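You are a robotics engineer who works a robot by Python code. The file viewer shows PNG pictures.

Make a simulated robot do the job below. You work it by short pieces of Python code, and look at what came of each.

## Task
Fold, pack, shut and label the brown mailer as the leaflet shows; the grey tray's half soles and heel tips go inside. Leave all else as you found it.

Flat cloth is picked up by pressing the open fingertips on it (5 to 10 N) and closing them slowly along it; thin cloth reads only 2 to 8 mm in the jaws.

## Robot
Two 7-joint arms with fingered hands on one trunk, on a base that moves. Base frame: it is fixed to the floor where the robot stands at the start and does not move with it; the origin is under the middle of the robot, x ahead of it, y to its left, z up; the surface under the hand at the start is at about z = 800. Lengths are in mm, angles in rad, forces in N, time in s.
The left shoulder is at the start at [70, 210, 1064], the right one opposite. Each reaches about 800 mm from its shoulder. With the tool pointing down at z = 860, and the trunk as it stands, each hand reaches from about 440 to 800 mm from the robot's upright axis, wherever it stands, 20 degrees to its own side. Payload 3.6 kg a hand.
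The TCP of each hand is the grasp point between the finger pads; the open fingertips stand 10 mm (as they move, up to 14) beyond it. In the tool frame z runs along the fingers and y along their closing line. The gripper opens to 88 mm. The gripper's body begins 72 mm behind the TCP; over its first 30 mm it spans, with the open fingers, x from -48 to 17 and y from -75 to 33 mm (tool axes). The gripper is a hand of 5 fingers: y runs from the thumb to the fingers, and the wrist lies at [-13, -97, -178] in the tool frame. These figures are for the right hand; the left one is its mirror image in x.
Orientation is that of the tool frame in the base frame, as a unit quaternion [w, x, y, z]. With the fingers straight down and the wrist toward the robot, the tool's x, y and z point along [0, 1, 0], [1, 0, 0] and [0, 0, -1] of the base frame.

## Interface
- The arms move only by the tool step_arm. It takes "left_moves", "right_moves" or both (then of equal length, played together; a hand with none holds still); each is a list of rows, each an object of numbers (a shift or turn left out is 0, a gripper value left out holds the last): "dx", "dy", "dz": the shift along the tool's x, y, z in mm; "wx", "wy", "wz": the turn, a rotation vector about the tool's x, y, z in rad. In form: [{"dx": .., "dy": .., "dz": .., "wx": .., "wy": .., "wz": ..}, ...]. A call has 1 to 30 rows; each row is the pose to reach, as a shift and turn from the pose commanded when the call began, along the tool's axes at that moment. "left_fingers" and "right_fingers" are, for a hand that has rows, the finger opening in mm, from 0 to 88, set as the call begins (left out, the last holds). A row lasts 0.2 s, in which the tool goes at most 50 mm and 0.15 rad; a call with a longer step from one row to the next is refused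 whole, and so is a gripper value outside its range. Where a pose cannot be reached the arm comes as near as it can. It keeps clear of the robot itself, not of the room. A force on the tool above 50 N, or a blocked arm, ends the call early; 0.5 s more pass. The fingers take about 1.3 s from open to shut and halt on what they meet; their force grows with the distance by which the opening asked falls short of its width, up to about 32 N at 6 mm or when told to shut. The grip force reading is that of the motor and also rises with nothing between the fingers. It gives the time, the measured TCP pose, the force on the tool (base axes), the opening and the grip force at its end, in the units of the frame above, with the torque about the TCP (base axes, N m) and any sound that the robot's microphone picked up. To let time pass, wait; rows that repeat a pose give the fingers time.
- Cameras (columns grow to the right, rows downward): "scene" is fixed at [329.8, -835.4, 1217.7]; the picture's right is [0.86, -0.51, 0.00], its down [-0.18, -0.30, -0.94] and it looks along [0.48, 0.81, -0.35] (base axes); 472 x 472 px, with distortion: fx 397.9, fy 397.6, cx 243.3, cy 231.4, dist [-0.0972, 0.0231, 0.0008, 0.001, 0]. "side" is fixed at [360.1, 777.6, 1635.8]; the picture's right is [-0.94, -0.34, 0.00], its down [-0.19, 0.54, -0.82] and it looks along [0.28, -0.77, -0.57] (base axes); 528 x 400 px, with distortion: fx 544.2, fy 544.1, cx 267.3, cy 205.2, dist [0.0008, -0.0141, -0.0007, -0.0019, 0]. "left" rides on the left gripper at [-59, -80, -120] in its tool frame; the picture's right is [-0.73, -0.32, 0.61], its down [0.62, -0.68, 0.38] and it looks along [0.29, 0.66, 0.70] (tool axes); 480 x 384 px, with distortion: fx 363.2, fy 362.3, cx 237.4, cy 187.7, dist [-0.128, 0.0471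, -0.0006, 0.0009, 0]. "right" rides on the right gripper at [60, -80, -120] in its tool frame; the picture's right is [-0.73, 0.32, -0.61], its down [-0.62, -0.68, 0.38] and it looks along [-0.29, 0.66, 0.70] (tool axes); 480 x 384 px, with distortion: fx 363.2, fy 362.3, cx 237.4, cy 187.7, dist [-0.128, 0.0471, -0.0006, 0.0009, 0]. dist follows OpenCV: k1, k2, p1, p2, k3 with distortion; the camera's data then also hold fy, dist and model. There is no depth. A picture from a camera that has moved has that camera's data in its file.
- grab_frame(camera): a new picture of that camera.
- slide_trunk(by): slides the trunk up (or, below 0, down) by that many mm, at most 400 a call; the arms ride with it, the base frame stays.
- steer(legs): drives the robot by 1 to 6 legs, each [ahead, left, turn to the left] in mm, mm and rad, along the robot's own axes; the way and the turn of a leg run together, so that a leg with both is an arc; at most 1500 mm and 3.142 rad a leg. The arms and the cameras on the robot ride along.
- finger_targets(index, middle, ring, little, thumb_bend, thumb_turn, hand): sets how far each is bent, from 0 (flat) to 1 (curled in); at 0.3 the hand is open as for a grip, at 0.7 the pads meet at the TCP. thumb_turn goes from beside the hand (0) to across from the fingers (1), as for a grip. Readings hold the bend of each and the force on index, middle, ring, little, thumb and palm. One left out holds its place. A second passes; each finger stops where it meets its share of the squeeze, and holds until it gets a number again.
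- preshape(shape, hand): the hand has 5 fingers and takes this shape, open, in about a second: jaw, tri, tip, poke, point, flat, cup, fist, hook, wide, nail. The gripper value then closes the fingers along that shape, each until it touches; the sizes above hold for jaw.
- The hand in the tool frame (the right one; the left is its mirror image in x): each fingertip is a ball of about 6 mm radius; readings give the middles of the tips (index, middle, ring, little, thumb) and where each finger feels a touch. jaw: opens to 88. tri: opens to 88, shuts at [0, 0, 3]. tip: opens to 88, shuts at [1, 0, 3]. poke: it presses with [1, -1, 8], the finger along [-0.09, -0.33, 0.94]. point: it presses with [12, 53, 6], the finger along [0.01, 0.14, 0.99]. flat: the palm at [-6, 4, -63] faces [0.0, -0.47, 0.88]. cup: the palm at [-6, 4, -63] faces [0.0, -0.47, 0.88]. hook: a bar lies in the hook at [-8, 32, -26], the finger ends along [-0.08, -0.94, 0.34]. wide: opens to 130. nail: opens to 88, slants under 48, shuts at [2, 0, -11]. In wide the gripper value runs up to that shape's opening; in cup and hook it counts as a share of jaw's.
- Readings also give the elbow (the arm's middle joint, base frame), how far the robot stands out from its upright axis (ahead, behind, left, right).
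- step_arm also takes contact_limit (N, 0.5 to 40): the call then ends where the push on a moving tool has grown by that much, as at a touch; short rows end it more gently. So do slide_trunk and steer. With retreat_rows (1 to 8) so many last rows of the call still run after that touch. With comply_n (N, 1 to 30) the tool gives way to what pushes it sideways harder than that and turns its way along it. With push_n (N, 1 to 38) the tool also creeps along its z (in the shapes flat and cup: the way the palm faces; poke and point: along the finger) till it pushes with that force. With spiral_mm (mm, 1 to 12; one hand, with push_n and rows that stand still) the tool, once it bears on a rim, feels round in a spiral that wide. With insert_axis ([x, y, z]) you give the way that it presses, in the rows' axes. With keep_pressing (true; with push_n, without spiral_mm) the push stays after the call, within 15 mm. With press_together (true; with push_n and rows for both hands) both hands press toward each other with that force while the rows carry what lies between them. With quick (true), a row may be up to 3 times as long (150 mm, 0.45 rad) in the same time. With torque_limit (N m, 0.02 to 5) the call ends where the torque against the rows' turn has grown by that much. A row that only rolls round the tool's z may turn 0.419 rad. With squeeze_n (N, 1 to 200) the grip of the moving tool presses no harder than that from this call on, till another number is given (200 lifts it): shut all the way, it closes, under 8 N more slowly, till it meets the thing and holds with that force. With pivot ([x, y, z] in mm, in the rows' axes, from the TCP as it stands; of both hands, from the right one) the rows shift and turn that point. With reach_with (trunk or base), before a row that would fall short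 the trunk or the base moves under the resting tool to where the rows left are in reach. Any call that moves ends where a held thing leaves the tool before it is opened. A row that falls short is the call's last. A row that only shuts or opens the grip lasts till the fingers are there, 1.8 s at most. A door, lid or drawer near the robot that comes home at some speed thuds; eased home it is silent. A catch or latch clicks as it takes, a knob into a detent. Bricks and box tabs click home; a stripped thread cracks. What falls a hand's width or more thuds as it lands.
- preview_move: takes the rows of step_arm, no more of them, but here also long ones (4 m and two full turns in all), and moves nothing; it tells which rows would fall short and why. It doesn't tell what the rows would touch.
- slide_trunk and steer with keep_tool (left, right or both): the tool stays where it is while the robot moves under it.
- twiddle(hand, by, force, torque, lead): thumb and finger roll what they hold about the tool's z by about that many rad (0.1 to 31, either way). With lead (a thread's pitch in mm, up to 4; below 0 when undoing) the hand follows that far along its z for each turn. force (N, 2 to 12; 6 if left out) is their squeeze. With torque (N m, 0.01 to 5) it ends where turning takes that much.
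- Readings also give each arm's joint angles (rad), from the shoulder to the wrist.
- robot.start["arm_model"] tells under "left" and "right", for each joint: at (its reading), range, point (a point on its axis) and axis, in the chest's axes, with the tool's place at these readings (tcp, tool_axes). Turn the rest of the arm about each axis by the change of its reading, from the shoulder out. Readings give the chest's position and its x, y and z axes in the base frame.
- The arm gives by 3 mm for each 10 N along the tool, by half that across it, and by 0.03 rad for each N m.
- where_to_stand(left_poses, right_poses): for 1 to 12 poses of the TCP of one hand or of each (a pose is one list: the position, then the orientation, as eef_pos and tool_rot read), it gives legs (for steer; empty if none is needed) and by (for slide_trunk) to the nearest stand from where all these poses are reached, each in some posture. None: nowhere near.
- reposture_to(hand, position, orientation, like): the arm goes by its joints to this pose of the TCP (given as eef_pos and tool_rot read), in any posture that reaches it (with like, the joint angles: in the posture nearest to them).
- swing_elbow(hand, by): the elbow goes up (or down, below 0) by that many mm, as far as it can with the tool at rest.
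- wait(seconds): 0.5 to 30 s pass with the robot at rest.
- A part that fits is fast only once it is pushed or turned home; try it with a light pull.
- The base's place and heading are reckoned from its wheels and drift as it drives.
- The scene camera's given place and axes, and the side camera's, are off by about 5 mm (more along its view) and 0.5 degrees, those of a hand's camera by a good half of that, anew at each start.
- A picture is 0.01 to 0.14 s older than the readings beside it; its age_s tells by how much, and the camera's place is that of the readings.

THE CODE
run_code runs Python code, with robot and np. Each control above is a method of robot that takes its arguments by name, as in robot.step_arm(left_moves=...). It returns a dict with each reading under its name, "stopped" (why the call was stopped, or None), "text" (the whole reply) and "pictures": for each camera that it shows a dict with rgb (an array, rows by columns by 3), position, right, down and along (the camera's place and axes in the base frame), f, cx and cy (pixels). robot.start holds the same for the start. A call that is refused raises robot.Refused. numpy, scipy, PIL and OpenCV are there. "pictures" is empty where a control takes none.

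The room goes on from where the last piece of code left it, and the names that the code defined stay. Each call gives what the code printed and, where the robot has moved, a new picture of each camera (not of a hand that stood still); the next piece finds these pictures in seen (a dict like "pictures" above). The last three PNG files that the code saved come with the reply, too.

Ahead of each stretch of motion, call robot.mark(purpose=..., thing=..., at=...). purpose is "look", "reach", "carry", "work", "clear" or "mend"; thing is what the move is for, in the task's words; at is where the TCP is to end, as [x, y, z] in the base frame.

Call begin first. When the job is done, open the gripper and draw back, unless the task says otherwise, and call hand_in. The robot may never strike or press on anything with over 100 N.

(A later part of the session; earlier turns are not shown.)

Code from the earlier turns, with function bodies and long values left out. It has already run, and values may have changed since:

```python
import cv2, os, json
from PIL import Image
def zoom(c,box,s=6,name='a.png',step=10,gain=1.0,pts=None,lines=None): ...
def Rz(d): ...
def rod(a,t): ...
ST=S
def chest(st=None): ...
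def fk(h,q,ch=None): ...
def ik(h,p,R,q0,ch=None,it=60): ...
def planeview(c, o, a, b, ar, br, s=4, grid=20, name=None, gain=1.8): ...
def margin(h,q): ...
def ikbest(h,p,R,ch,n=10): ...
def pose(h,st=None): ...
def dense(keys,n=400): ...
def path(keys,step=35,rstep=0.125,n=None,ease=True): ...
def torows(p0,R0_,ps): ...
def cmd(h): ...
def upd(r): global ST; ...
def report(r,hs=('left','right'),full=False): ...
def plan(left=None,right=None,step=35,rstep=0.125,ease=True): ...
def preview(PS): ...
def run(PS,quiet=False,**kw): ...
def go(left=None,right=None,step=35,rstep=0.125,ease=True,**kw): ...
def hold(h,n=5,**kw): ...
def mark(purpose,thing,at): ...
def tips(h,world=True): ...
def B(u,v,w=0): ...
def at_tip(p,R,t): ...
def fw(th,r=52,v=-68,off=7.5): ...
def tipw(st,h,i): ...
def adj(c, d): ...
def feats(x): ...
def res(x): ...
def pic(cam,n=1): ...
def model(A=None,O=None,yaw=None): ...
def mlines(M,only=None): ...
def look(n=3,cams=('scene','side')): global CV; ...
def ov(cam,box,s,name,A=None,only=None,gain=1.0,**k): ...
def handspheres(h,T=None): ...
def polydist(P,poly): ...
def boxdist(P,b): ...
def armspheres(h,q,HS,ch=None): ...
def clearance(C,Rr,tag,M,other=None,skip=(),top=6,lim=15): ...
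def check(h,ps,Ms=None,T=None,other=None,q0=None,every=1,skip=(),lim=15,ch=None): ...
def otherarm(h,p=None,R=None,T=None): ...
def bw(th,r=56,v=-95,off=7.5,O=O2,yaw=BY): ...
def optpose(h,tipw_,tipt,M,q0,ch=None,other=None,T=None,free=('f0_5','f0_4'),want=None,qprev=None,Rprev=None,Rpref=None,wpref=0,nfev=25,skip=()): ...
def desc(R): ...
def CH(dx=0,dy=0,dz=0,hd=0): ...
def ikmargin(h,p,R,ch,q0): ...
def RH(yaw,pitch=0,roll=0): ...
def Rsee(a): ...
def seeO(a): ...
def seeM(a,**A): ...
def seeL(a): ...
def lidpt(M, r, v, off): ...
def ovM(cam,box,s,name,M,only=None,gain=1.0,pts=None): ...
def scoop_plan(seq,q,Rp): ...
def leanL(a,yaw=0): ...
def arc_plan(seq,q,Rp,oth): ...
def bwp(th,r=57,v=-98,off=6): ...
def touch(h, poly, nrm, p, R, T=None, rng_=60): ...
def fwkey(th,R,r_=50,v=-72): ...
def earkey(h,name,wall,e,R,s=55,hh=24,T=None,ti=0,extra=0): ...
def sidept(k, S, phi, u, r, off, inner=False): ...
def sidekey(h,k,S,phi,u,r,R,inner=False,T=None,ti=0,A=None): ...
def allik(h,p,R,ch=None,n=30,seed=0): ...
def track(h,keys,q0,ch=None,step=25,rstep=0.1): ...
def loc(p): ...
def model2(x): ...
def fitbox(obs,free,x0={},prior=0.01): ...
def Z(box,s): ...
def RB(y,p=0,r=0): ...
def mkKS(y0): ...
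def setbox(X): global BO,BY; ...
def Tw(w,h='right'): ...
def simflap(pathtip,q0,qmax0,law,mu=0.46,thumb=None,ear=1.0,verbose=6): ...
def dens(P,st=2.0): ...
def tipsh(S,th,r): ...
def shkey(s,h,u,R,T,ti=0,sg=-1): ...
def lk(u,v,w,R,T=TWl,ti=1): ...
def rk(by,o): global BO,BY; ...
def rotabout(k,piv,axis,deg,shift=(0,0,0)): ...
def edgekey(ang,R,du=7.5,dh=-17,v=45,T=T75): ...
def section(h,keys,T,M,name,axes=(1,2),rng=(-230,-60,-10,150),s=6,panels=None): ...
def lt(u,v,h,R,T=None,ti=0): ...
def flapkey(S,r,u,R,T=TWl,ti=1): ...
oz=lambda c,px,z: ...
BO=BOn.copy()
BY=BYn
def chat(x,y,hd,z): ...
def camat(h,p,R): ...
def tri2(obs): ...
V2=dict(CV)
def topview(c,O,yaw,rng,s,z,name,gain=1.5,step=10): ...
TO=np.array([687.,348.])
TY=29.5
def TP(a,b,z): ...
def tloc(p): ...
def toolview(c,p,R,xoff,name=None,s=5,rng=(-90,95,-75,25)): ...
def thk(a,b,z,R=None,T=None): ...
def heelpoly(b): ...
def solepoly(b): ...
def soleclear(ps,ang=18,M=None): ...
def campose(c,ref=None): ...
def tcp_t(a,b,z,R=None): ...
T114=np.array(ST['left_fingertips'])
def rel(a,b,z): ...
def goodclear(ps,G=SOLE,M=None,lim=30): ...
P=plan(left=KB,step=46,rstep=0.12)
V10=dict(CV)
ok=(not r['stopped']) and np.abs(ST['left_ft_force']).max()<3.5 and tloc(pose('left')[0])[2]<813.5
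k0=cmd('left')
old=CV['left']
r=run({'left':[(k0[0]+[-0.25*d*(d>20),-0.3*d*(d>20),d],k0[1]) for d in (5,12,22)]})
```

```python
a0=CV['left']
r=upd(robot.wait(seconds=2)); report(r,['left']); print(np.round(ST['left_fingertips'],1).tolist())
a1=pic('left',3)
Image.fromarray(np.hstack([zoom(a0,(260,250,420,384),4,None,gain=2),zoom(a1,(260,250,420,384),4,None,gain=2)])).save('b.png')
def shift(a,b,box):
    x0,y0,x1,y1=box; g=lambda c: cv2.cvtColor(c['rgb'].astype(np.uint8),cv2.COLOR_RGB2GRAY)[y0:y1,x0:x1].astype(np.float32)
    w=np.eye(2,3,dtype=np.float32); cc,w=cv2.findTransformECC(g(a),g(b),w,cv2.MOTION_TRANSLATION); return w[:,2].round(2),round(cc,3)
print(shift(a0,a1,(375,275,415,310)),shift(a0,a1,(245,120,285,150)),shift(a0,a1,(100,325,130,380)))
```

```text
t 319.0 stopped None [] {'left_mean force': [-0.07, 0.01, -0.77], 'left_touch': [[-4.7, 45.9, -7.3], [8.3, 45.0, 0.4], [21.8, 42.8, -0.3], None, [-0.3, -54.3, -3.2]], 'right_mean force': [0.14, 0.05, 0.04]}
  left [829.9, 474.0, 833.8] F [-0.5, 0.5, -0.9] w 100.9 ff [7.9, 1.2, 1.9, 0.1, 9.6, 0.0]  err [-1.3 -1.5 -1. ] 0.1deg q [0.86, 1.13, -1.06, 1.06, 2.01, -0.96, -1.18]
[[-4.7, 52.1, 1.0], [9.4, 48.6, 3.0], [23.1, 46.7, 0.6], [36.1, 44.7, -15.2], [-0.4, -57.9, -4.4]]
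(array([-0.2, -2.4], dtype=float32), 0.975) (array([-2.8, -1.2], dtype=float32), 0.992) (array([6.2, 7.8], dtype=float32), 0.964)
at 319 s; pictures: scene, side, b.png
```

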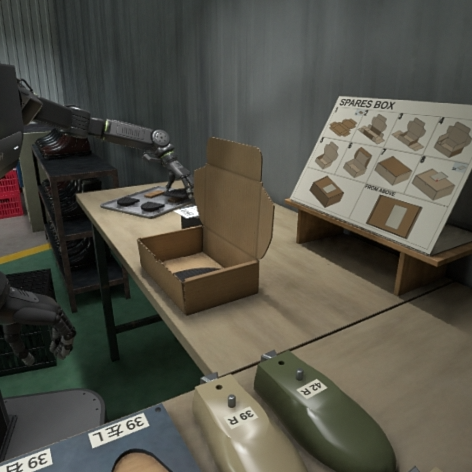

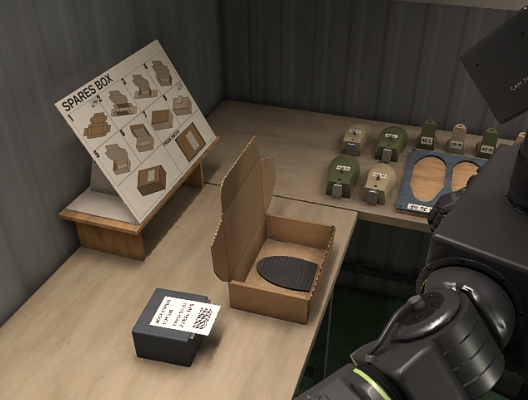

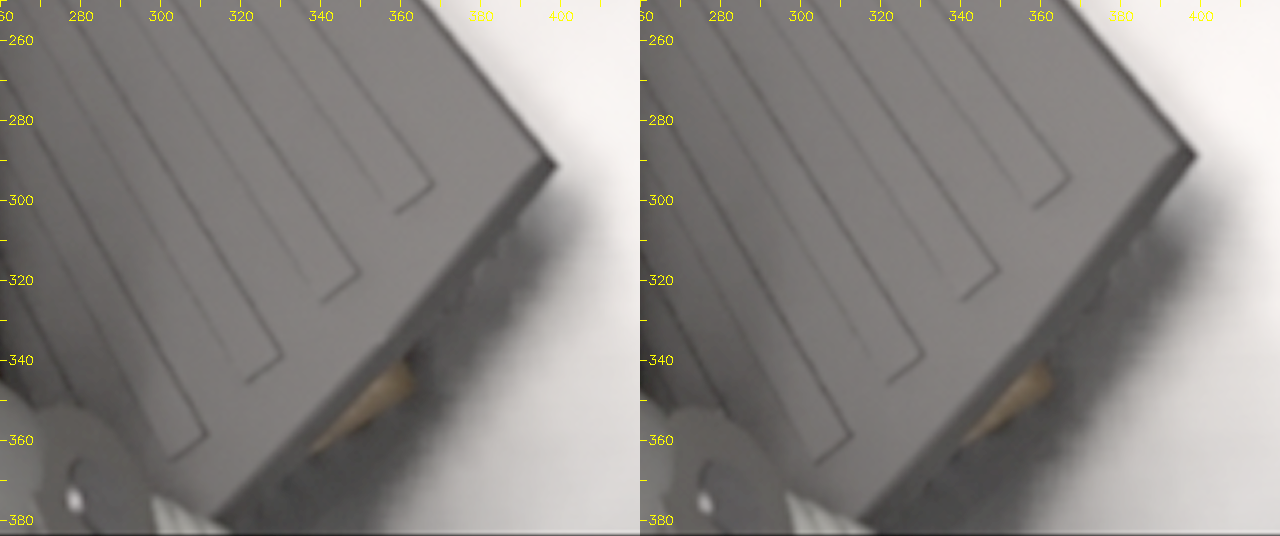

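```python
CV['left']=a1; p,R=pose('left'); print(tloc(p))
topview(a1,TO,TY,(120,310,-50,140),4.5,p[2]+7.5,'a.png',gain=1.8)
```

```text
[186.4  39.3 833.8]
at 319 s; pictures: a.png
```

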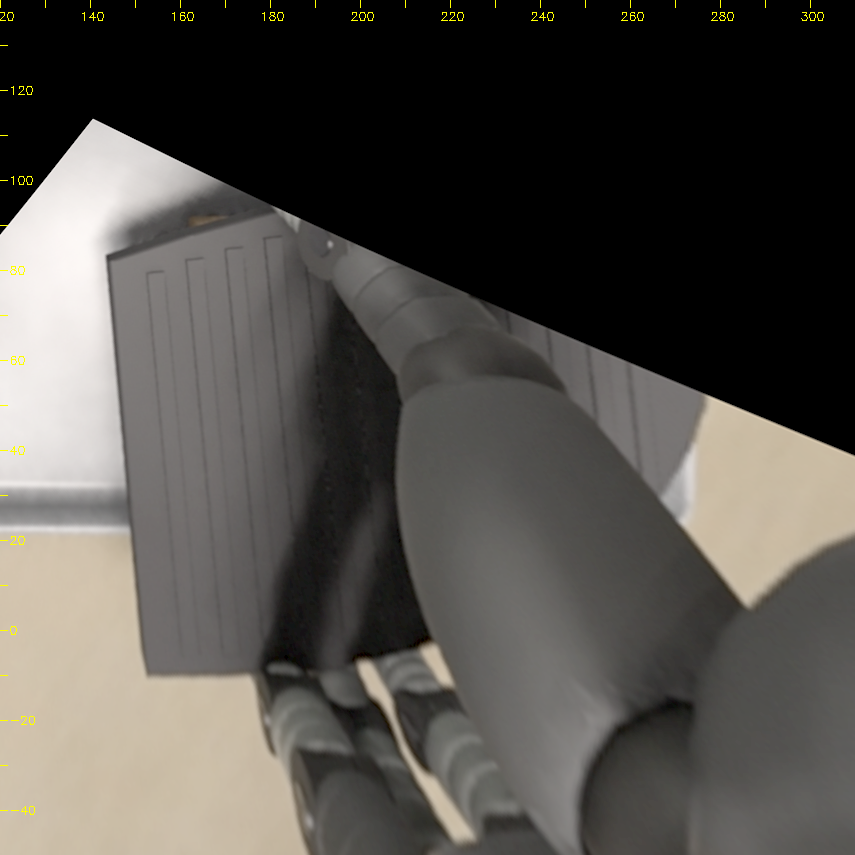

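```python
k0=cmd('left'); m0=tloc(pose('left')[0]); Rg2=RH(TY-94,0)
mark('mend','second half sole: set it back to grip it deeper, it crept in the first grip',TP(206,42,810))
r=run({'left':[(rel(190,38,823)[0],RH(TY-92.5)),(rel(192,37,815.5)[0],Rg2),(rel(192,37,813)[0],Rg2)]})
print(tloc(pose('left')[0]))
k1=cmd('left')
r=run({'left':[k1,k1,(rel(199,40,812)[0],Rg2),(rel(206.5,42,810)[0],Rg2)]},left_fingers=115)
print(tloc(pose('left')[0]),[np.round(tloc(t),1) for t in tips('left')])
look(3,('left',)); topview(CV['left'],TO,TY,(120,310,-50,140),4.5,819.5,'a.png',gain=1.8)
```

```text
t 320.0 stopped None [] {'left_touch': [[-4.3, 44.7, -5.2], [8.1, 43.9, 0.7], [21.9, 42.7, 0.9], None, [0.5, -56.2, -4.1]], "left joints allow a turn about the tool's z of": [0.349, -0.524]}
  left [836.3, 474.0, 816.2] F [0.0, 0.0, 0.9] w 102.2 ff [7.9, 0.6, 1.2, 0.0, 8.6, 0.0]  err [-0.9 -2.2  2.2] 0.4deg q [0.86, 1.04, -1.05, 0.92, 2.02, -1.03, -1.32]
[192.   36.1 816.2]
t 322.1 stopped None [] {"left joints allow a turn about the tool's z of": [0.175, -0.524]}
  left [846.3, 487.1, 811.3] F [0.3, 0.8, -0.3] w 115.6 ff [0.0, 0.1, 0.0, 0.1, 0.0, 0.0]  err [-1.  -0.6  0.3] 0.3deg q [0.9, 0.98, -1.03, 0.76, 2.02, -1.09, -1.4]
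[207.1  42.6 811.3] [array([197.7, -19.7, 816.5]), array([211.2, -22.5, 815.5]), array([226.3, -23. , 818.7]), array([239.6, -17.9, 834.7]), array([212.1, 106.4, 818.5])]
at 322 s; pictures: scene, left, side, a.png
```

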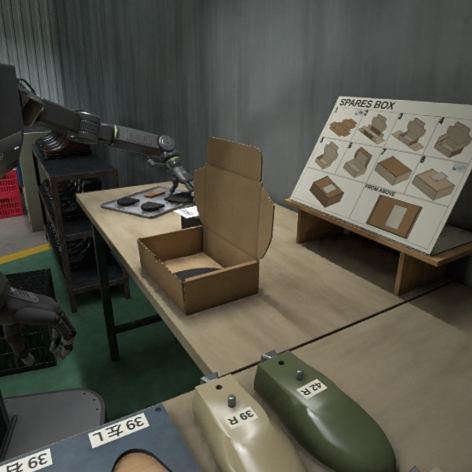

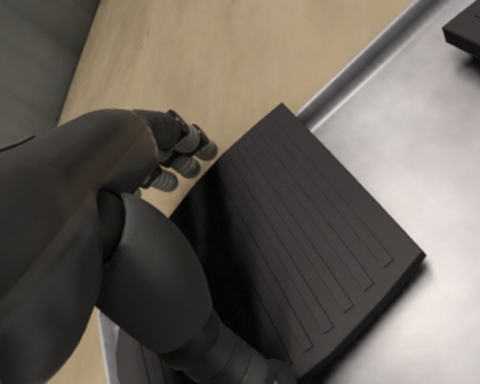

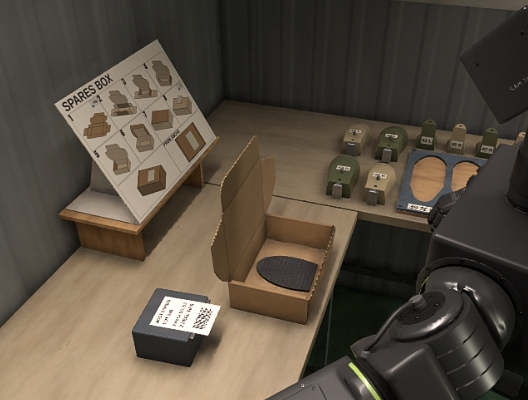

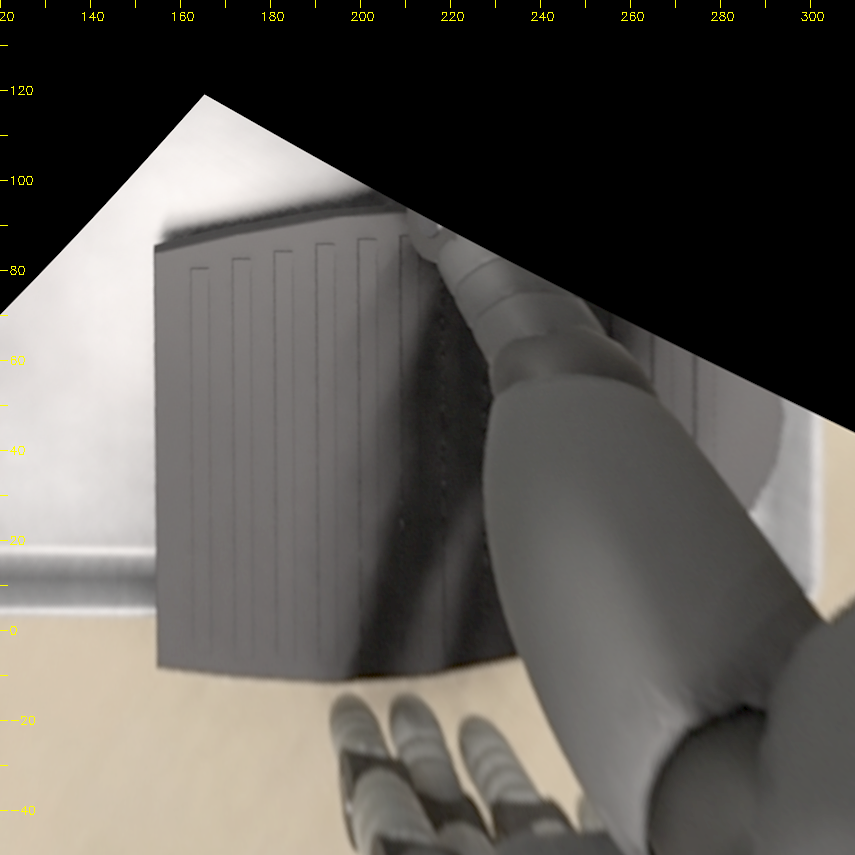

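```python
k0=cmd('left'); m0=tloc(pose('left')[0])
k1=rel(206.5,41.3,809.0)
r=run({'left':[k1]*3},left_fingers=86,squeeze_n=11)
print(tloc(pose('left')[0]),[np.round(tloc(t),1) for t in tips('left')],np.round(ST['left_fingertips'],1).tolist(),ST['left_finger_force'])
look(3,('left',)); zoom(CV['left'],(0,0,480,384),2,'b.png',gain=1.8,pts=tips('left'))
```

```text
t 323.3 stopped None [] {'left_mean force': [-0.39, 1.46, 2.28], 'left_touch': [[-5.8, 51.9, -9.8], [7.8, 50.6, -3.8], [22.7, 46.0, -6.5], None, [0.0, -50.4, -10.0]], 'right_mean force': [-0.15, 0.06, 0.09], "left joints allow a turn about the tool's z of": [0.175, -0.524]}
  left [846.9, 485.3, 809.6] F [-0.6, 1.7, 2.7] w 101.8 ff [6.7, 0.5, 0.5, 0.0, 9.7, 0.1]  err [-0.5 -0.9  0.9] 0.4deg q [0.9, 0.97, -1.03, 0.75, 2.01, -1.08, -1.4]
[206.8  40.8 809.6] [array([197.7, -15.8, 811.3]), array([212.4, -13.8, 808.3]), array([226.4, -10.9, 809.9]), array([240.3,  -9.6, 825.2]), array([210. ,  96.7, 811.5])] [[-5.3, 57.0, -2.0], [9.3, 54.1, 1.0], [23.0, 50.2, -0.6], [36.8, 47.9, -15.8], [-0.5, -56.0, -1.6]] 9.4
at 323 s; pictures: scene, left, side, b.png
```

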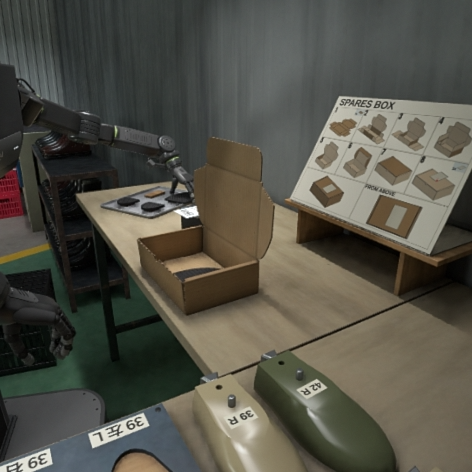

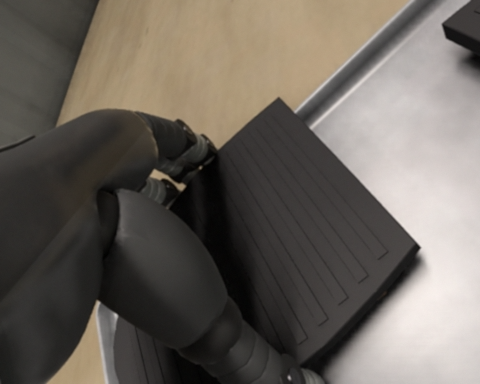

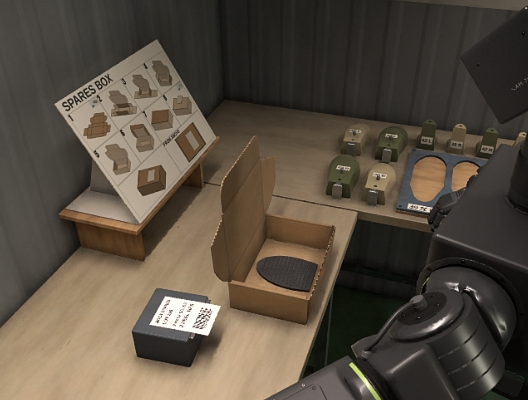

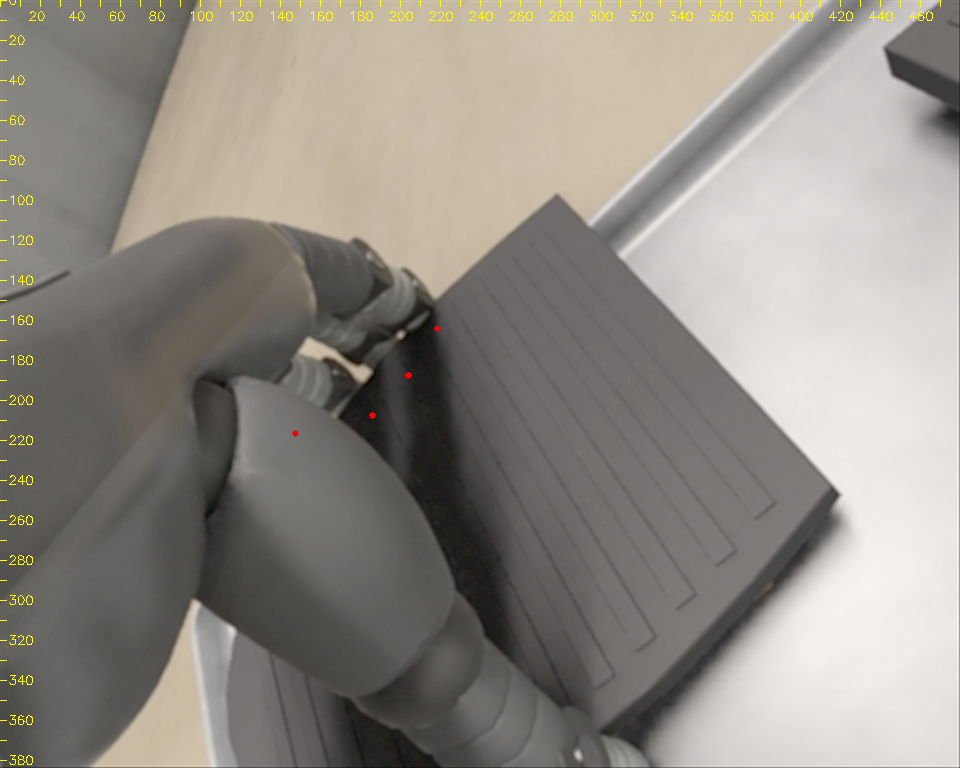

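```python
k0=cmd('left'); old=CV['left']
mark('carry','second half sole to the brown mailer',B(78,-10,16))
r=run({'left':[(k0[0]+[-0.3*d*(d>20),-0.3*d*(d>20),d],k0[1]) for d in (5,13,28,46)]},squeeze_n=13)
print(tloc(pose('left')[0]),np.round(ST['left_fingertips'],1).tolist(),ST['left_finger_force'],ST['left_bend'])
look(3,('scene','left')); p,R=pose('left')
Image.fromarray(np.hstack([zoom(old,(60,0,480,384),1.4,None,gain=1.8),zoom(CV['left'],(60,0,480,384),1.4,None,gain=1.8)])).save('b.png')
topview(CV['left'],p[:2],TY-4,(-80,110,-80,80),4.5,p[2]+9.5,'a.png',gain=1.8)
```

```text
t 324.9 stopped None [] {'left_touch': [[-5.3, 52.1, -9.2], [9.8, 50.2, -4.5], [21.5, 45.8, -4.5], None, [-0.5, -50.6, -7.8]], "left joints allow a turn about the tool's z of": [0.349, -2.967]}
  left [832.7, 471.5, 853.9] F [-0.3, 0.2, -0.3] w 98.0 ff [10.5, 2.1, 1.7, 0.0, 14.2, 0.0]  err [-0.9 -0.9 -0.8] 0.4deg q [0.92, 1.13, -1.09, 1.06, 2.01, -1.03, -1.21]
[187.6  35.7 853.9] [[-5.1, 55.7, -2.8], [8.7, 53.3, 1.2], [23.1, 49.6, 0.6], [36.8, 47.9, -15.8], [-0.2, -56.1, -1.3]] 13.3 [0.26, 0.28, 0.3, 0.3, 0.17, 0.97]
at 325 s; pictures: scene, left, side, b.png, a.png
```

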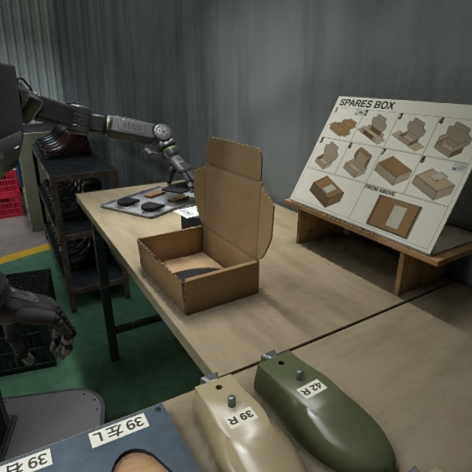

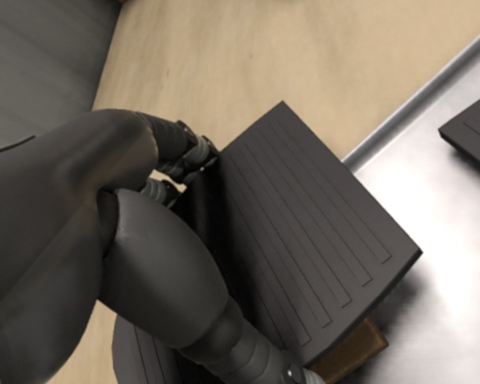

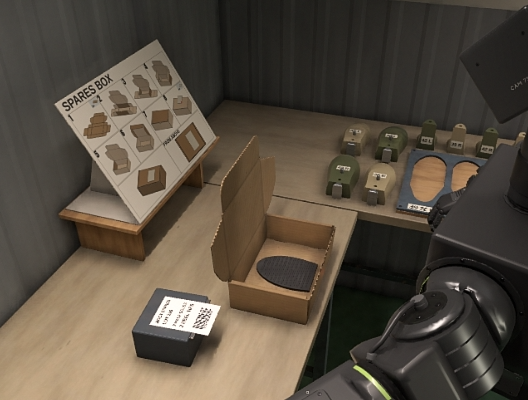

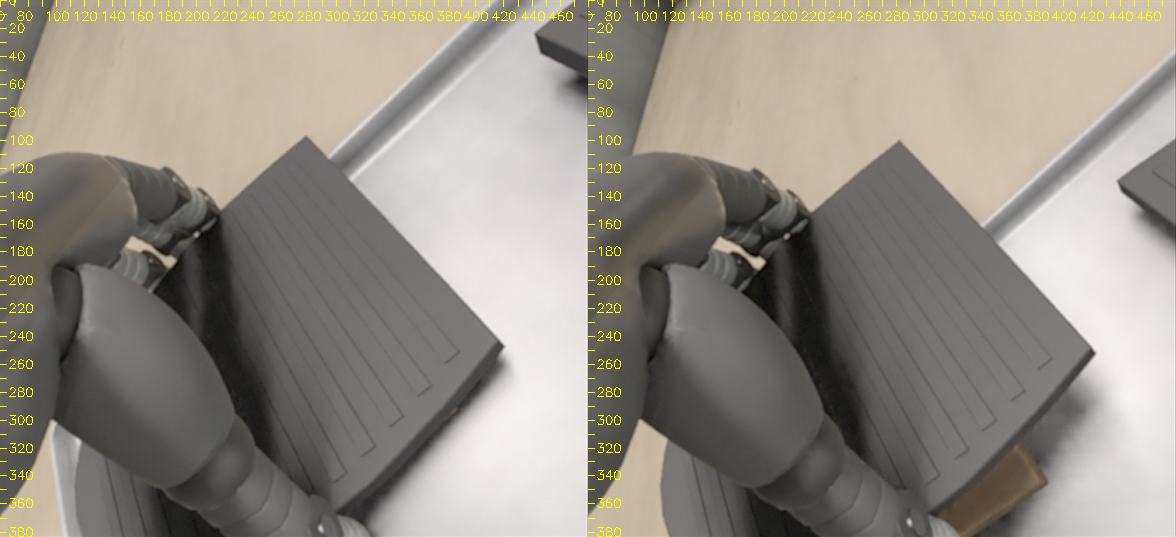

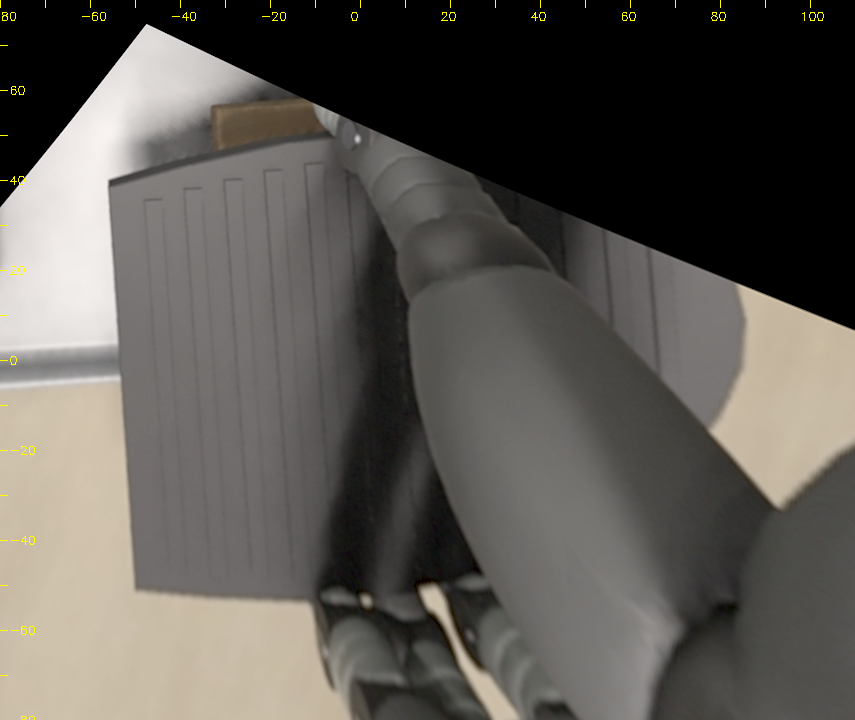

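```python
Rb=RB(-92,0)
KC=[(np.array([790,425,905.]),RH(-66,0)),(np.array([680,260,932.]),RH(-78,0)),(B(54,130,130),RB(-90,0)),(B(56,15,112),Rb),(B(68,-8,88),Rb)]
r=go(left=KC,step=44,rstep=0.12)
look(2,('left',)); p,R=pose('left')
topview(CV['left'],BO[:2],BY,(-30,190,-150,70),4,p[2]+9,'a.png',gain=1.9)
print(np.round(ST['left_fingertips'],1).tolist())
```

```text
t 329.7 stopped None [] {'left_touch': [[-6.0, 51.4, -8.4], [9.1, 50.4, -2.9], [21.5, 46.6, -4.0], None, [-0.3, -50.9, -6.2]], "left joints allow a turn about the tool's z of": [1.047, -1.745]}
  left [627.9, -103.3, 889.2] F [1.1, 0.4, -0.9] w 98.2 ff [10.8, 2.8, 3.4, 0.1, 16.8, 0.0]  err [-0.3  0.3 -1.8] 0.2deg q [1.13, 0.11, -1.36, 1.4, 1.17, -1.0, -0.1]
[[-5.1, 55.7, -2.8], [8.7, 53.3, 1.2], [23.1, 49.6, 0.6], [36.8, 47.9, -15.8], [-0.5, -54.8, -1.3]]
at 330 s; pictures: scene, left, side, a.png
```

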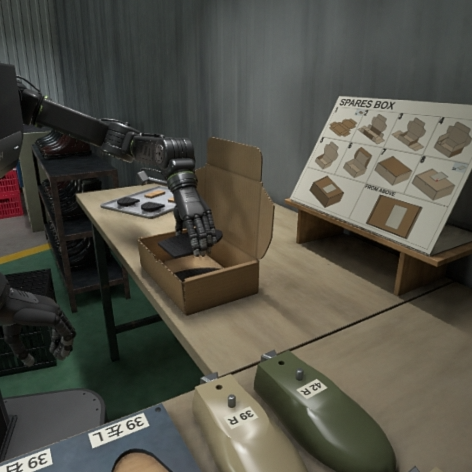

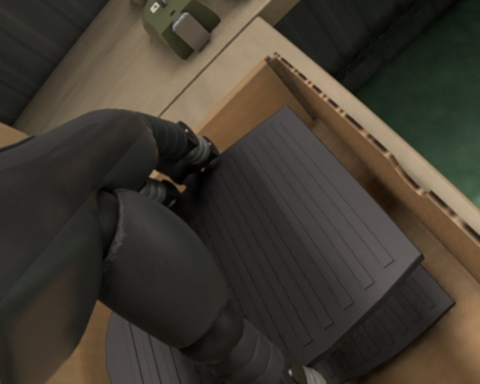

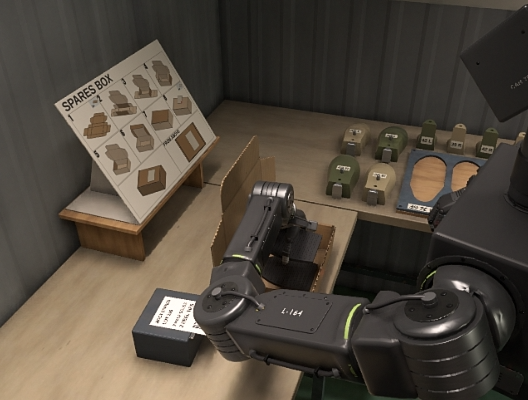

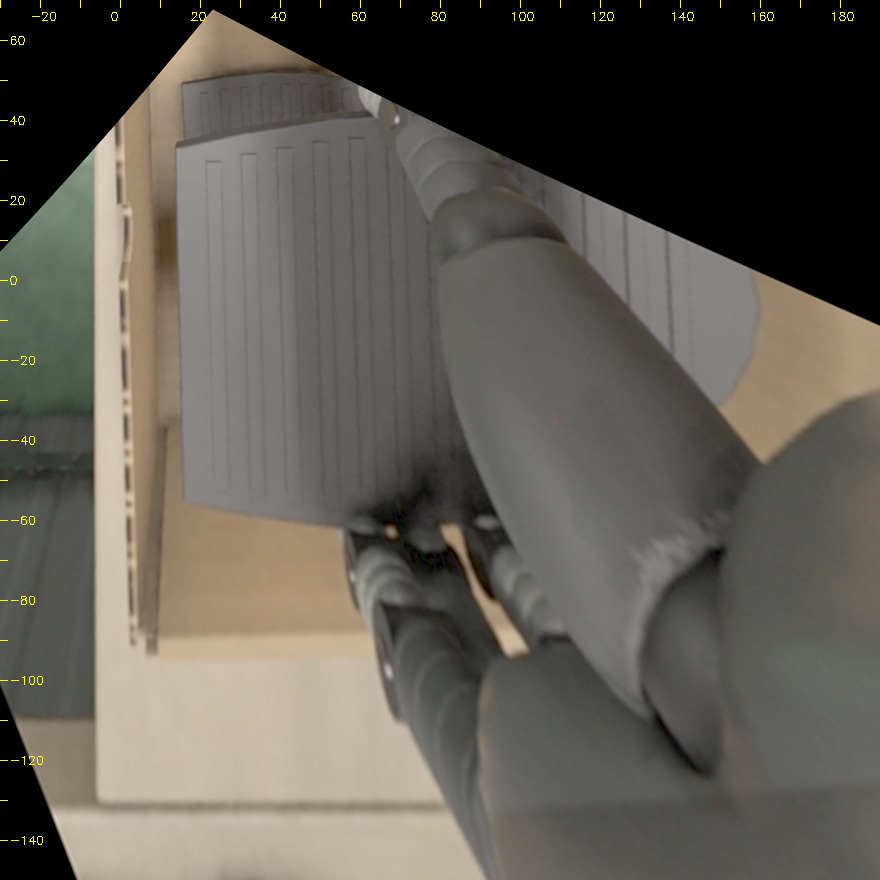

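```python
kset=(B(75,-10,15),Rb)
r=go(left=[(B(72,-9,55),Rb),kset],step=24)
print(loc(pose('left')[0]),[np.round(loc(t),1) for t in tips('left')])
if not r['stopped'] and np.abs(ST['left_ft_force']).max()<5:
    mark('clear','second half sole: let go in the brown mailer',B(60,10,112))
    r=run({'left':[kset,(kset[0]-[0,0,1.5],Rb)]},left_fingers=114)
look(3,('left','side')); V12=dict(CV)
topview(CV['left'],BO[:2],BY,(-30,190,-150,70),4,814,'a.png',gain=1.9)
topview(V2['left'],TO,TY,(0,140,0,240),4,821.3,'b.png',gain=1.8)
```

```text
t 331.3 stopped None [] {'left_touch': [[-5.7, 52.9, -8.2], [8.8, 49.4, -3.5], [21.1, 46.2, -4.0], None, [0.3, -50.7, -6.5]], "left joints allow a turn about the tool's z of": [0.698, -1.222]}
  left [635.6, -106.8, 815.8] F [-0.2, -0.2, -1.2] w 98.1 ff [10.8, 2.8, 3.1, 0.0, 16.4, 0.0]  err [ 0.4 -1.4 -2.2] 0.2deg q [1.02, 0.05, -1.39, 1.21, 1.15, -0.87, -0.25]
[ 75.4 -11.4  12.8] [array([ 68.5, -66.9,  15.5]), array([ 82.3, -64.9,  11.5]), array([ 96.8, -61.7,  12.1]), array([110.6, -60.5,  28.4]), array([76.7, 43.4, 14.2])]
t 333.0 stopped None [] {"left joints allow a turn about the tool's z of": [0.698, -1.222]}
  left [636.9, -106.5, 814.4] F [0.5, 0.8, -0.2] w 112.7 ff [0.1, 0.0, 0.1, 0.1, 0.1, 0.1]  err [ 1.7 -1.1 -2.1] 0.2deg q [1.02, 0.05, -1.39, 1.2, 1.15, -0.87, -0.25]
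at 333 s; pictures: scene, left, side, a.png, b.png
```

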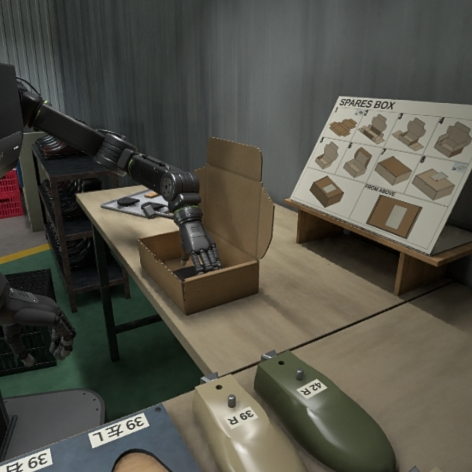

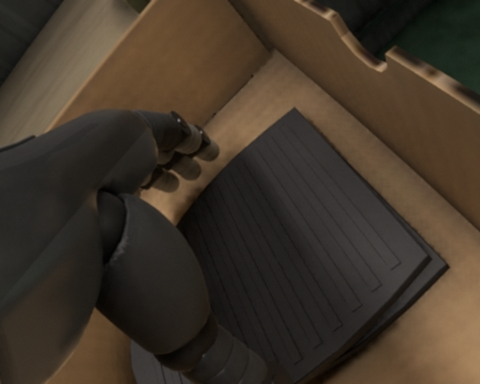

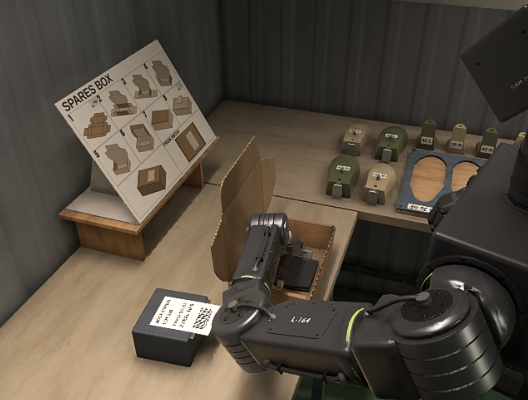

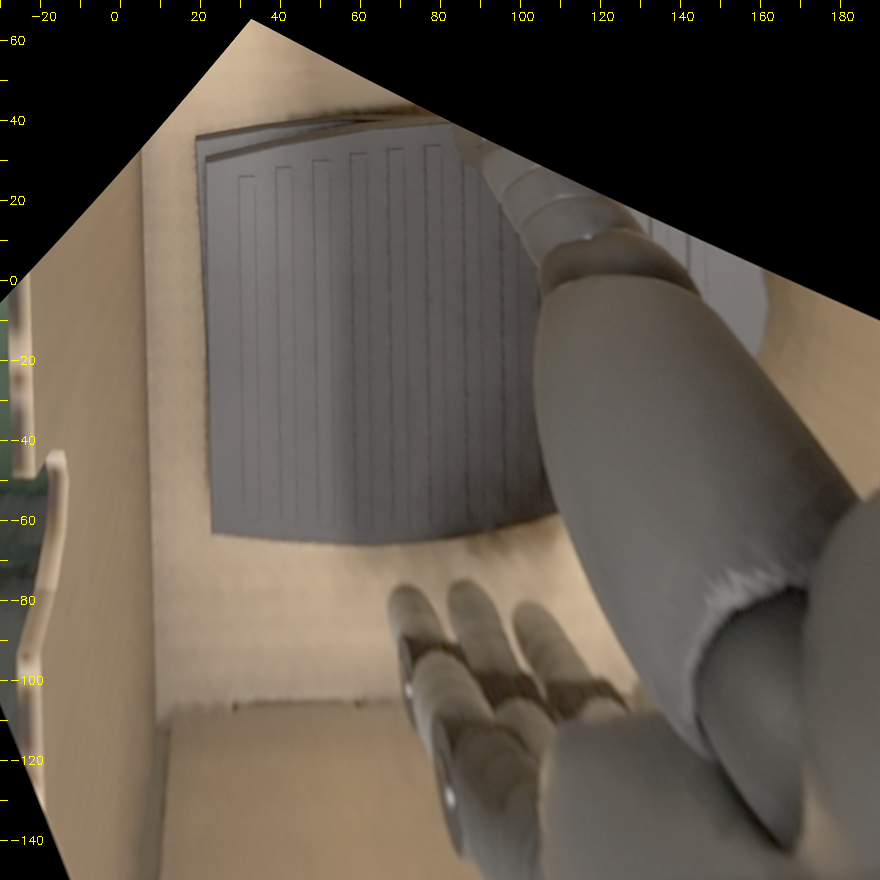

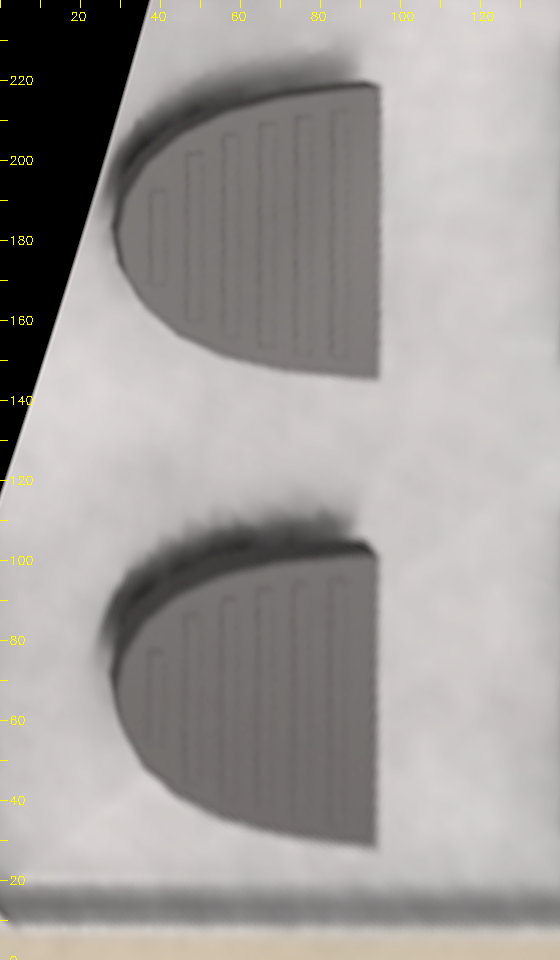

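```python
Rg=RH(TY-90,0)
kpre=tcp_t(68,64.5,846)
KB=[(B(72,-8,55),Rb),(B(60,10,112),RB(-90,0)),(B(58,130,130),RB(-86,0)),(np.array([665,270,925.]),RH(-72,0)),(np.array([706,410,885.]),RH(-62,0)),kpre]
P=plan(left=KB,step=46,rstep=0.12)
check('left',P['left'][::2],model(),T114,None,lim=20)
mark('reach','first heel tip on the grey tray',TP(68,64.5,815))
r=run({'left':P['left'][:3]},quiet=True)
r=run({'left':P['left'][3:]},left_fingers=86)
print(tloc(pose('left')[0]),[np.round(tloc(t),1) for t in tips('left')])
look(4,('scene','side','left'))
topview(CV['left'],TO,TY,(0,150,-10,140),5,821.8,'a.png',gain=1.8)
```

```text
0 [ 634. -105.  839.] ik 0/0 m0.47 j2 []
1 [619. -79. 918.] ik 0/0 m0.35 j6 []
2 [615.   9. 932.] ik 0/0 m0.32 j6 []
3 [621.  98. 932.] ik 0/0 m0.35 j6 []
4 [641. 185. 930.] ik 0/0 m0.34 j4 []
5 [665. 271. 925.] ik 0/0 m0.37 j4 []
6 [689. 355. 909.] ik 0/0 m0.50 j4 []
7 [711. 427. 865.] ik 0/0 m0.72 j4 []
t 338.0 stopped None [] {"left joints allow a turn about the tool's z of": [1.047, -0.175]}
  left [711.5, 435.8, 844.0] F [-0.3, 0.0, 1.0] w 83.0 ff [0.0, 0.0, 0.1, 0.0, 0.0, 0.0]  err [-2.9 -1.8 -2. ] 0.2deg q [0.7, 1.5, -1.2, 1.76, 1.96, -0.59, -0.88]
[ 64.6  64.4 844. ] [array([ 59.2,  17.1, 842.7]), array([ 75.5,  16. , 841.1]), array([ 87.8,  15.1, 843.6]), array([100.4,  18.4, 859.1]), array([ 64.3, 113.1, 843.4])]
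at 338 s; pictures: scene, left, side, a.png
```

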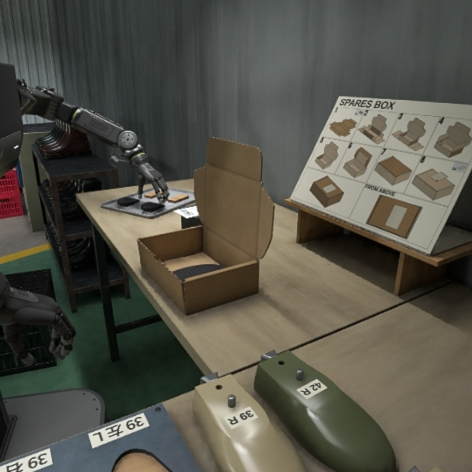

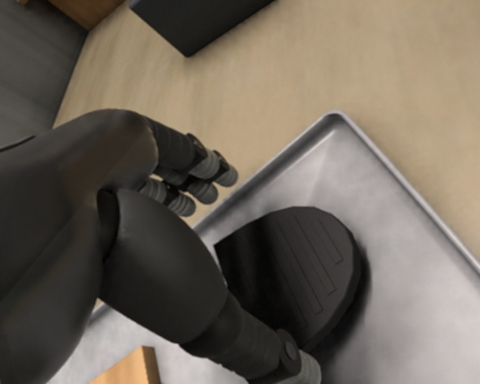

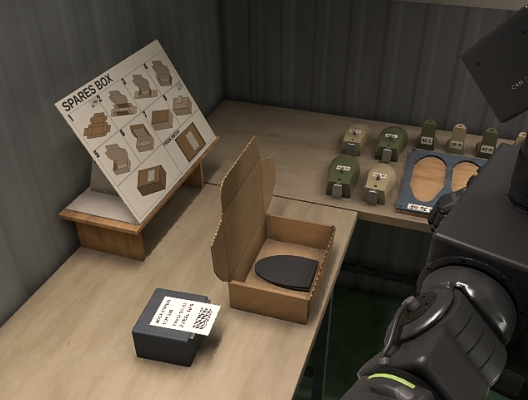

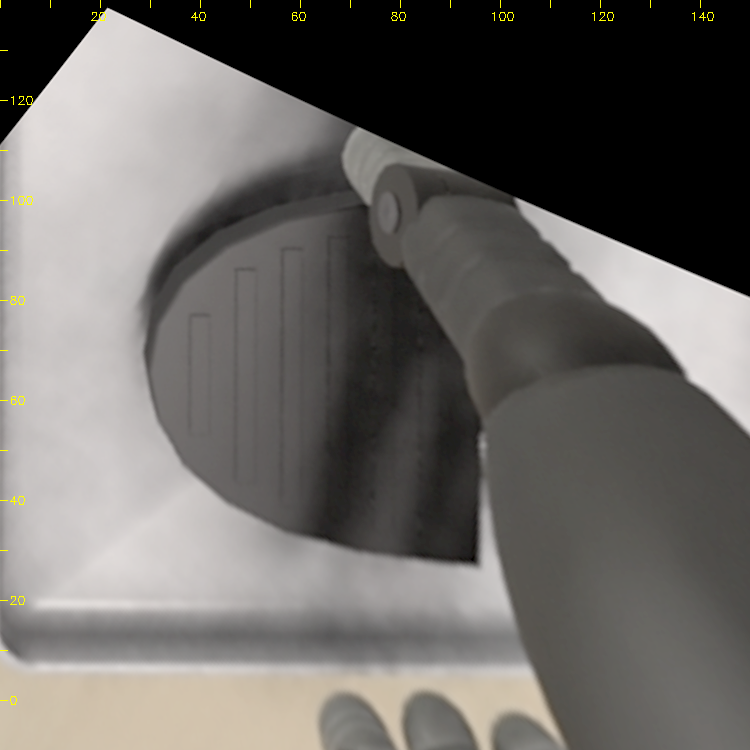

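```python
k0=cmd('left'); m0=tloc(pose('left')[0])
kg=rel(67,64.5,815.3)
r=run({'left':[rel(66,64.5,835),rel(67,64.5,822),kg]})
print(tloc(pose('left')[0]),[np.round(tloc(t),1) for t in tips('left')])
if not r['stopped'] and np.abs(ST['left_ft_force']).max()<3.5:
    mark('work','first heel tip: grip it',pose('left')[0])
    r=run({'left':[kg]*3},left_fingers=54,squeeze_n=10)
    print([np.round(tloc(t),1) for t in tips('left')],np.round(ST['left_fingertips'],1).tolist())
    look(2,('left',)); old=CV['left']
    if 62<ST['left_width']<76 and ST['left_finger_force']>5:
        mark('carry','first heel tip to the brown mailer',B(85,-11,22))
        r=run({'left':[(kg[0]+[-0.1*d*(d>20),-0.3*d*(d>20),d],kg[1]) for d in (5,14,30,48)]})
        print(np.round(ST['left_fingertips'],1).tolist())
    look(2,('scene','left'))
    Image.fromarray(np.hstack([zoom(old,(60,0,480,384),1.4,None,gain=1.8),zoom(CV['left'],(60,0,480,384),1.4,None,gain=1.8)])).save('b.png')
```

```text
t 339.0 stopped None [] {"left joints allow a turn about the tool's z of": [2.443, -0.175]}
  left [715.5, 437.5, 817.3] F [-0.2, -0.3, 0.3] w 83.0 ff [0.0, 0.1, 0.0, 0.0, 0.0, 0.0]  err [-1.  -1.5  0. ] 0.2deg q [0.67, 1.44, -1.21, 1.69, 1.98, -0.56, -0.95]
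[ 68.9  63.9 817.3] [array([ 63.4,  16.7, 816.1]), array([ 79.7,  15.5, 814.5]), array([ 92. ,  14.6, 817. ]), array([104.6,  17.8, 832.5]), array([ 68.7, 112.6, 816.6])]
t 340.4 stopped None [] {'left_mean force': [-0.18, -0.34, -0.15], 'left_touch': [[-4.7, 34.0, 2.1], [9.6, 37.1, 1.7], [23.4, 37.6, 0.0], None, [0.4, -33.2, 2.0]], 'right_mean force': [-0.03, 0.11, 0.29], "left joints allow a turn about the tool's z of": [2.443, -0.175]}
  left [715.5, 437.5, 817.2] F [0.0, -0.4, -0.4] w 65.6 ff [2.4, 3.6, 2.4, 0.0, 8.7, 0.0]  err [-1.  -1.5 -0.1] 0.2deg q [0.67, 1.44, -1.21, 1.69, 1.98, -0.56, -0.95]
[array([ 63.9,  25.5, 813.5]), array([ 78.5,  22.6, 814.3]), array([ 92.1,  21.5, 817.6]), array([104.9,  27.5, 828.2]), array([ 68.1, 100.5, 814.5])] [[-5.1, 38.3, 3.7], [9.5, 41.3, 2.9], [23.1, 42.4, -0.4], [35.9, 36.5, -11.0], [-0.7, -36.6, 2.7]]
t 341.7 stopped None [] {'left_touch': [[-4.5, 34.4, 2.2], [9.0, 37.5, 1.9], [22.8, 37.7, 0.4], None, [0.1, -32.6, 1.9]], "left joints allow a turn about the tool's z of": [1.047, -0.175]}
  left [712.4, 422.3, 864.4] F [0.1, -0.9, 0.7] w 65.5 ff [2.4, 3.7, 2.3, 0.1, 8.5, 0.1]  err [ 0.7 -2.3 -0.9] 0.2deg q [0.73, 1.51, -1.16, 1.82, 1.88, -0.62, -0.77]
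[[-5.1, 38.3, 3.7], [8.5, 40.8, 3.5], [23.1, 42.4, -0.4], [36.0, 37.9, -10.5], [-0.7, -36.6, 2.7]]
at 342 s; pictures: scene, left, side, b.png
```

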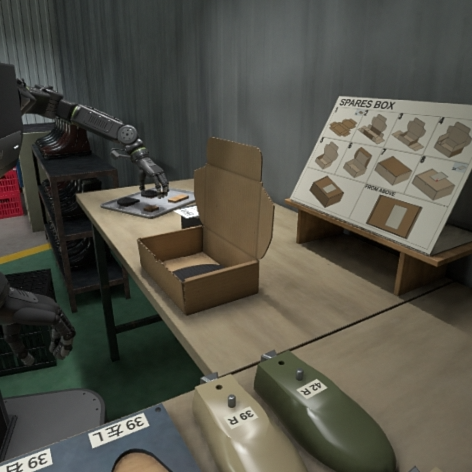

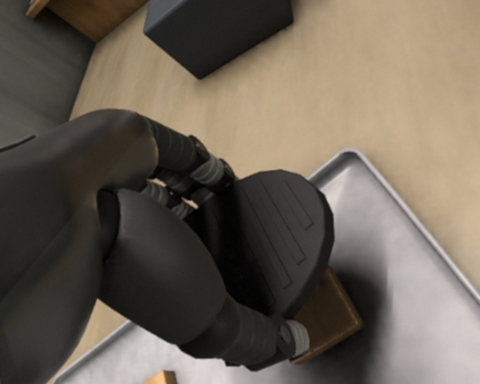

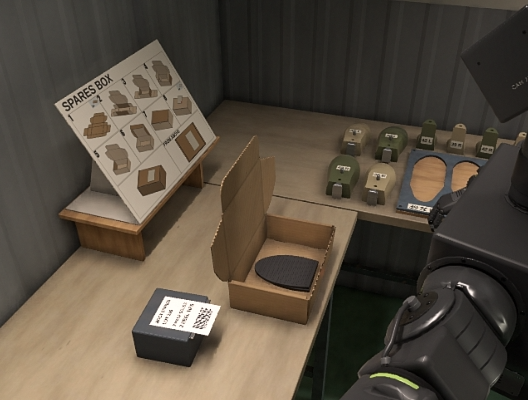

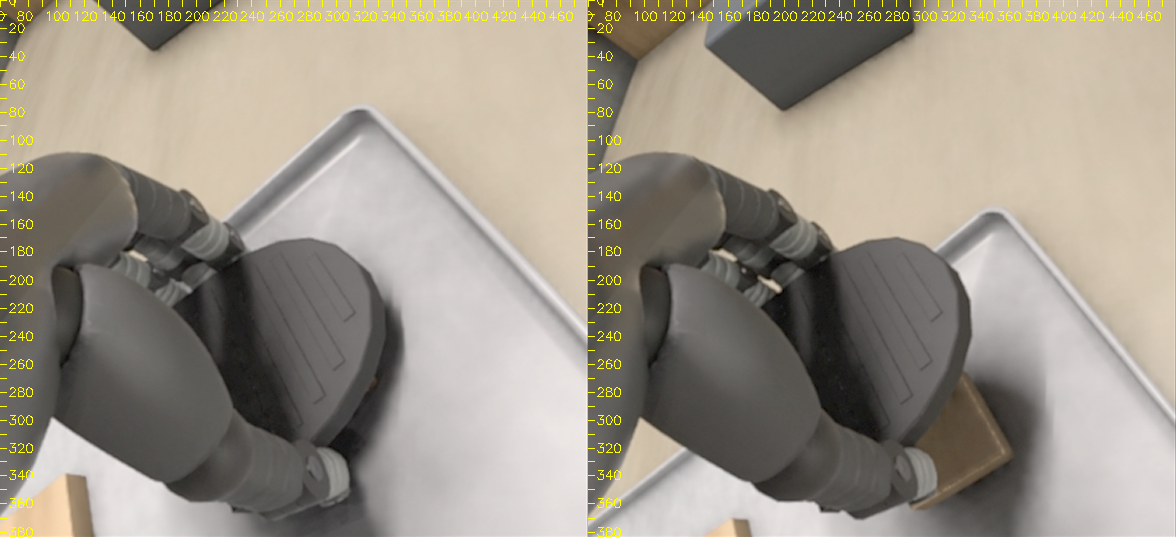

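```python
Rb=RB(-89,0)
kset=(B(88,-11,23.5),Rb)
KC=[(np.array([690,340,905.]),RH(-66,0)),(np.array([655,220,925.]),RH(-76,0)),(B(72,130,122),RB(-86,0)),(B(80,20,108),Rb),(B(87,-9,75),Rb),kset]
P=plan(left=KC,step=42,rstep=0.12)
check('left',P['left'][2::2],model(),None,None,lim=22)
r=run(P)
print(loc(pose('left')[0]),[np.round(loc(t),1) for t in tips('left')])
if not r['stopped'] and np.abs(ST['left_ft_force']).max()<5 and ST['left_width']>60:
    mark('clear','first heel tip: let go in the brown mailer',B(80,20,108))
    r=run({'left':[kset]*2},left_fingers=88)
look(3,('left','side'))
topview(CV['left'],BO[:2],BY,(-30,190,-150,70),4,821.5,'a.png',gain=1.9)
```

```text
0 [688. 333. 907.] ik 0/0 m0.48 j4 []
1 [664. 256. 923.] ik 0/0 m0.38 j4 []
2 [646. 175. 925.] ik 0/0 m0.38 j4 []
3 [633.  94. 925.] ik 0/0 m0.33 j6 []
4 [630.  11. 924.] ik 0/0 m0.30 j6 []
5 [639. -70. 913.] ik 0/0 m0.33 j6 []
6 [ 648. -106.  847.] ik 0/0 m0.45 j2 [(16.3, 'L', 'wrist'), (16.6, 'T', 'wrist'), (21.9, 'wl', 'wrist')]
t 345.4 stopped None [] {'left_touch': [[-3.9, 34.1, 0.7], [8.5, 38.5, 4.5], [23.2, 38.3, 0.1], None, [1.5, -32.1, 2.5]], "left joints allow a turn about the tool's z of": [0.698, -1.745]}
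  left [647.0, -108.8, 825.1] F [-0.7, -0.5, 2.2] w 66.6 ff [2.1, 5.6, 2.1, 0.1, 7.9, 0.1]  err [-1.2 -2.6 -1.4] 0.1deg q [1.03, 0.05, -1.38, 1.2, 1.13, -0.88, -0.2]
[ 86.7 -13.6  22.1] [array([ 82.4, -52. ,  18.3]), array([ 96.5, -53.8,  19.2]), array([110.6, -55.6,  22.4]), array([123.4, -50.8,  32.5]), array([85.7, 22.6, 18.5])]
t 351.5 stopped None [] {'left_mean force': [-0.11, 0.01, 0.2], 'right_mean force': [0.07, 0.04, -0.04], "left joints allow a turn about the tool's z of": [0.873, -1.745]}
  left [647.3, -107.9, 823.6] F [-1.1, 0.7, 1.1] w 82.6 ff [0.1, 0.0, 0.1, 0.1, 0.0, 0.0]  err [-0.9 -1.7 -2.9] 0.1deg q [1.03, 0.05, -1.38, 1.2, 1.13, -0.88, -0.2]
at 351 s; pictures: scene, left, side, a.png
```

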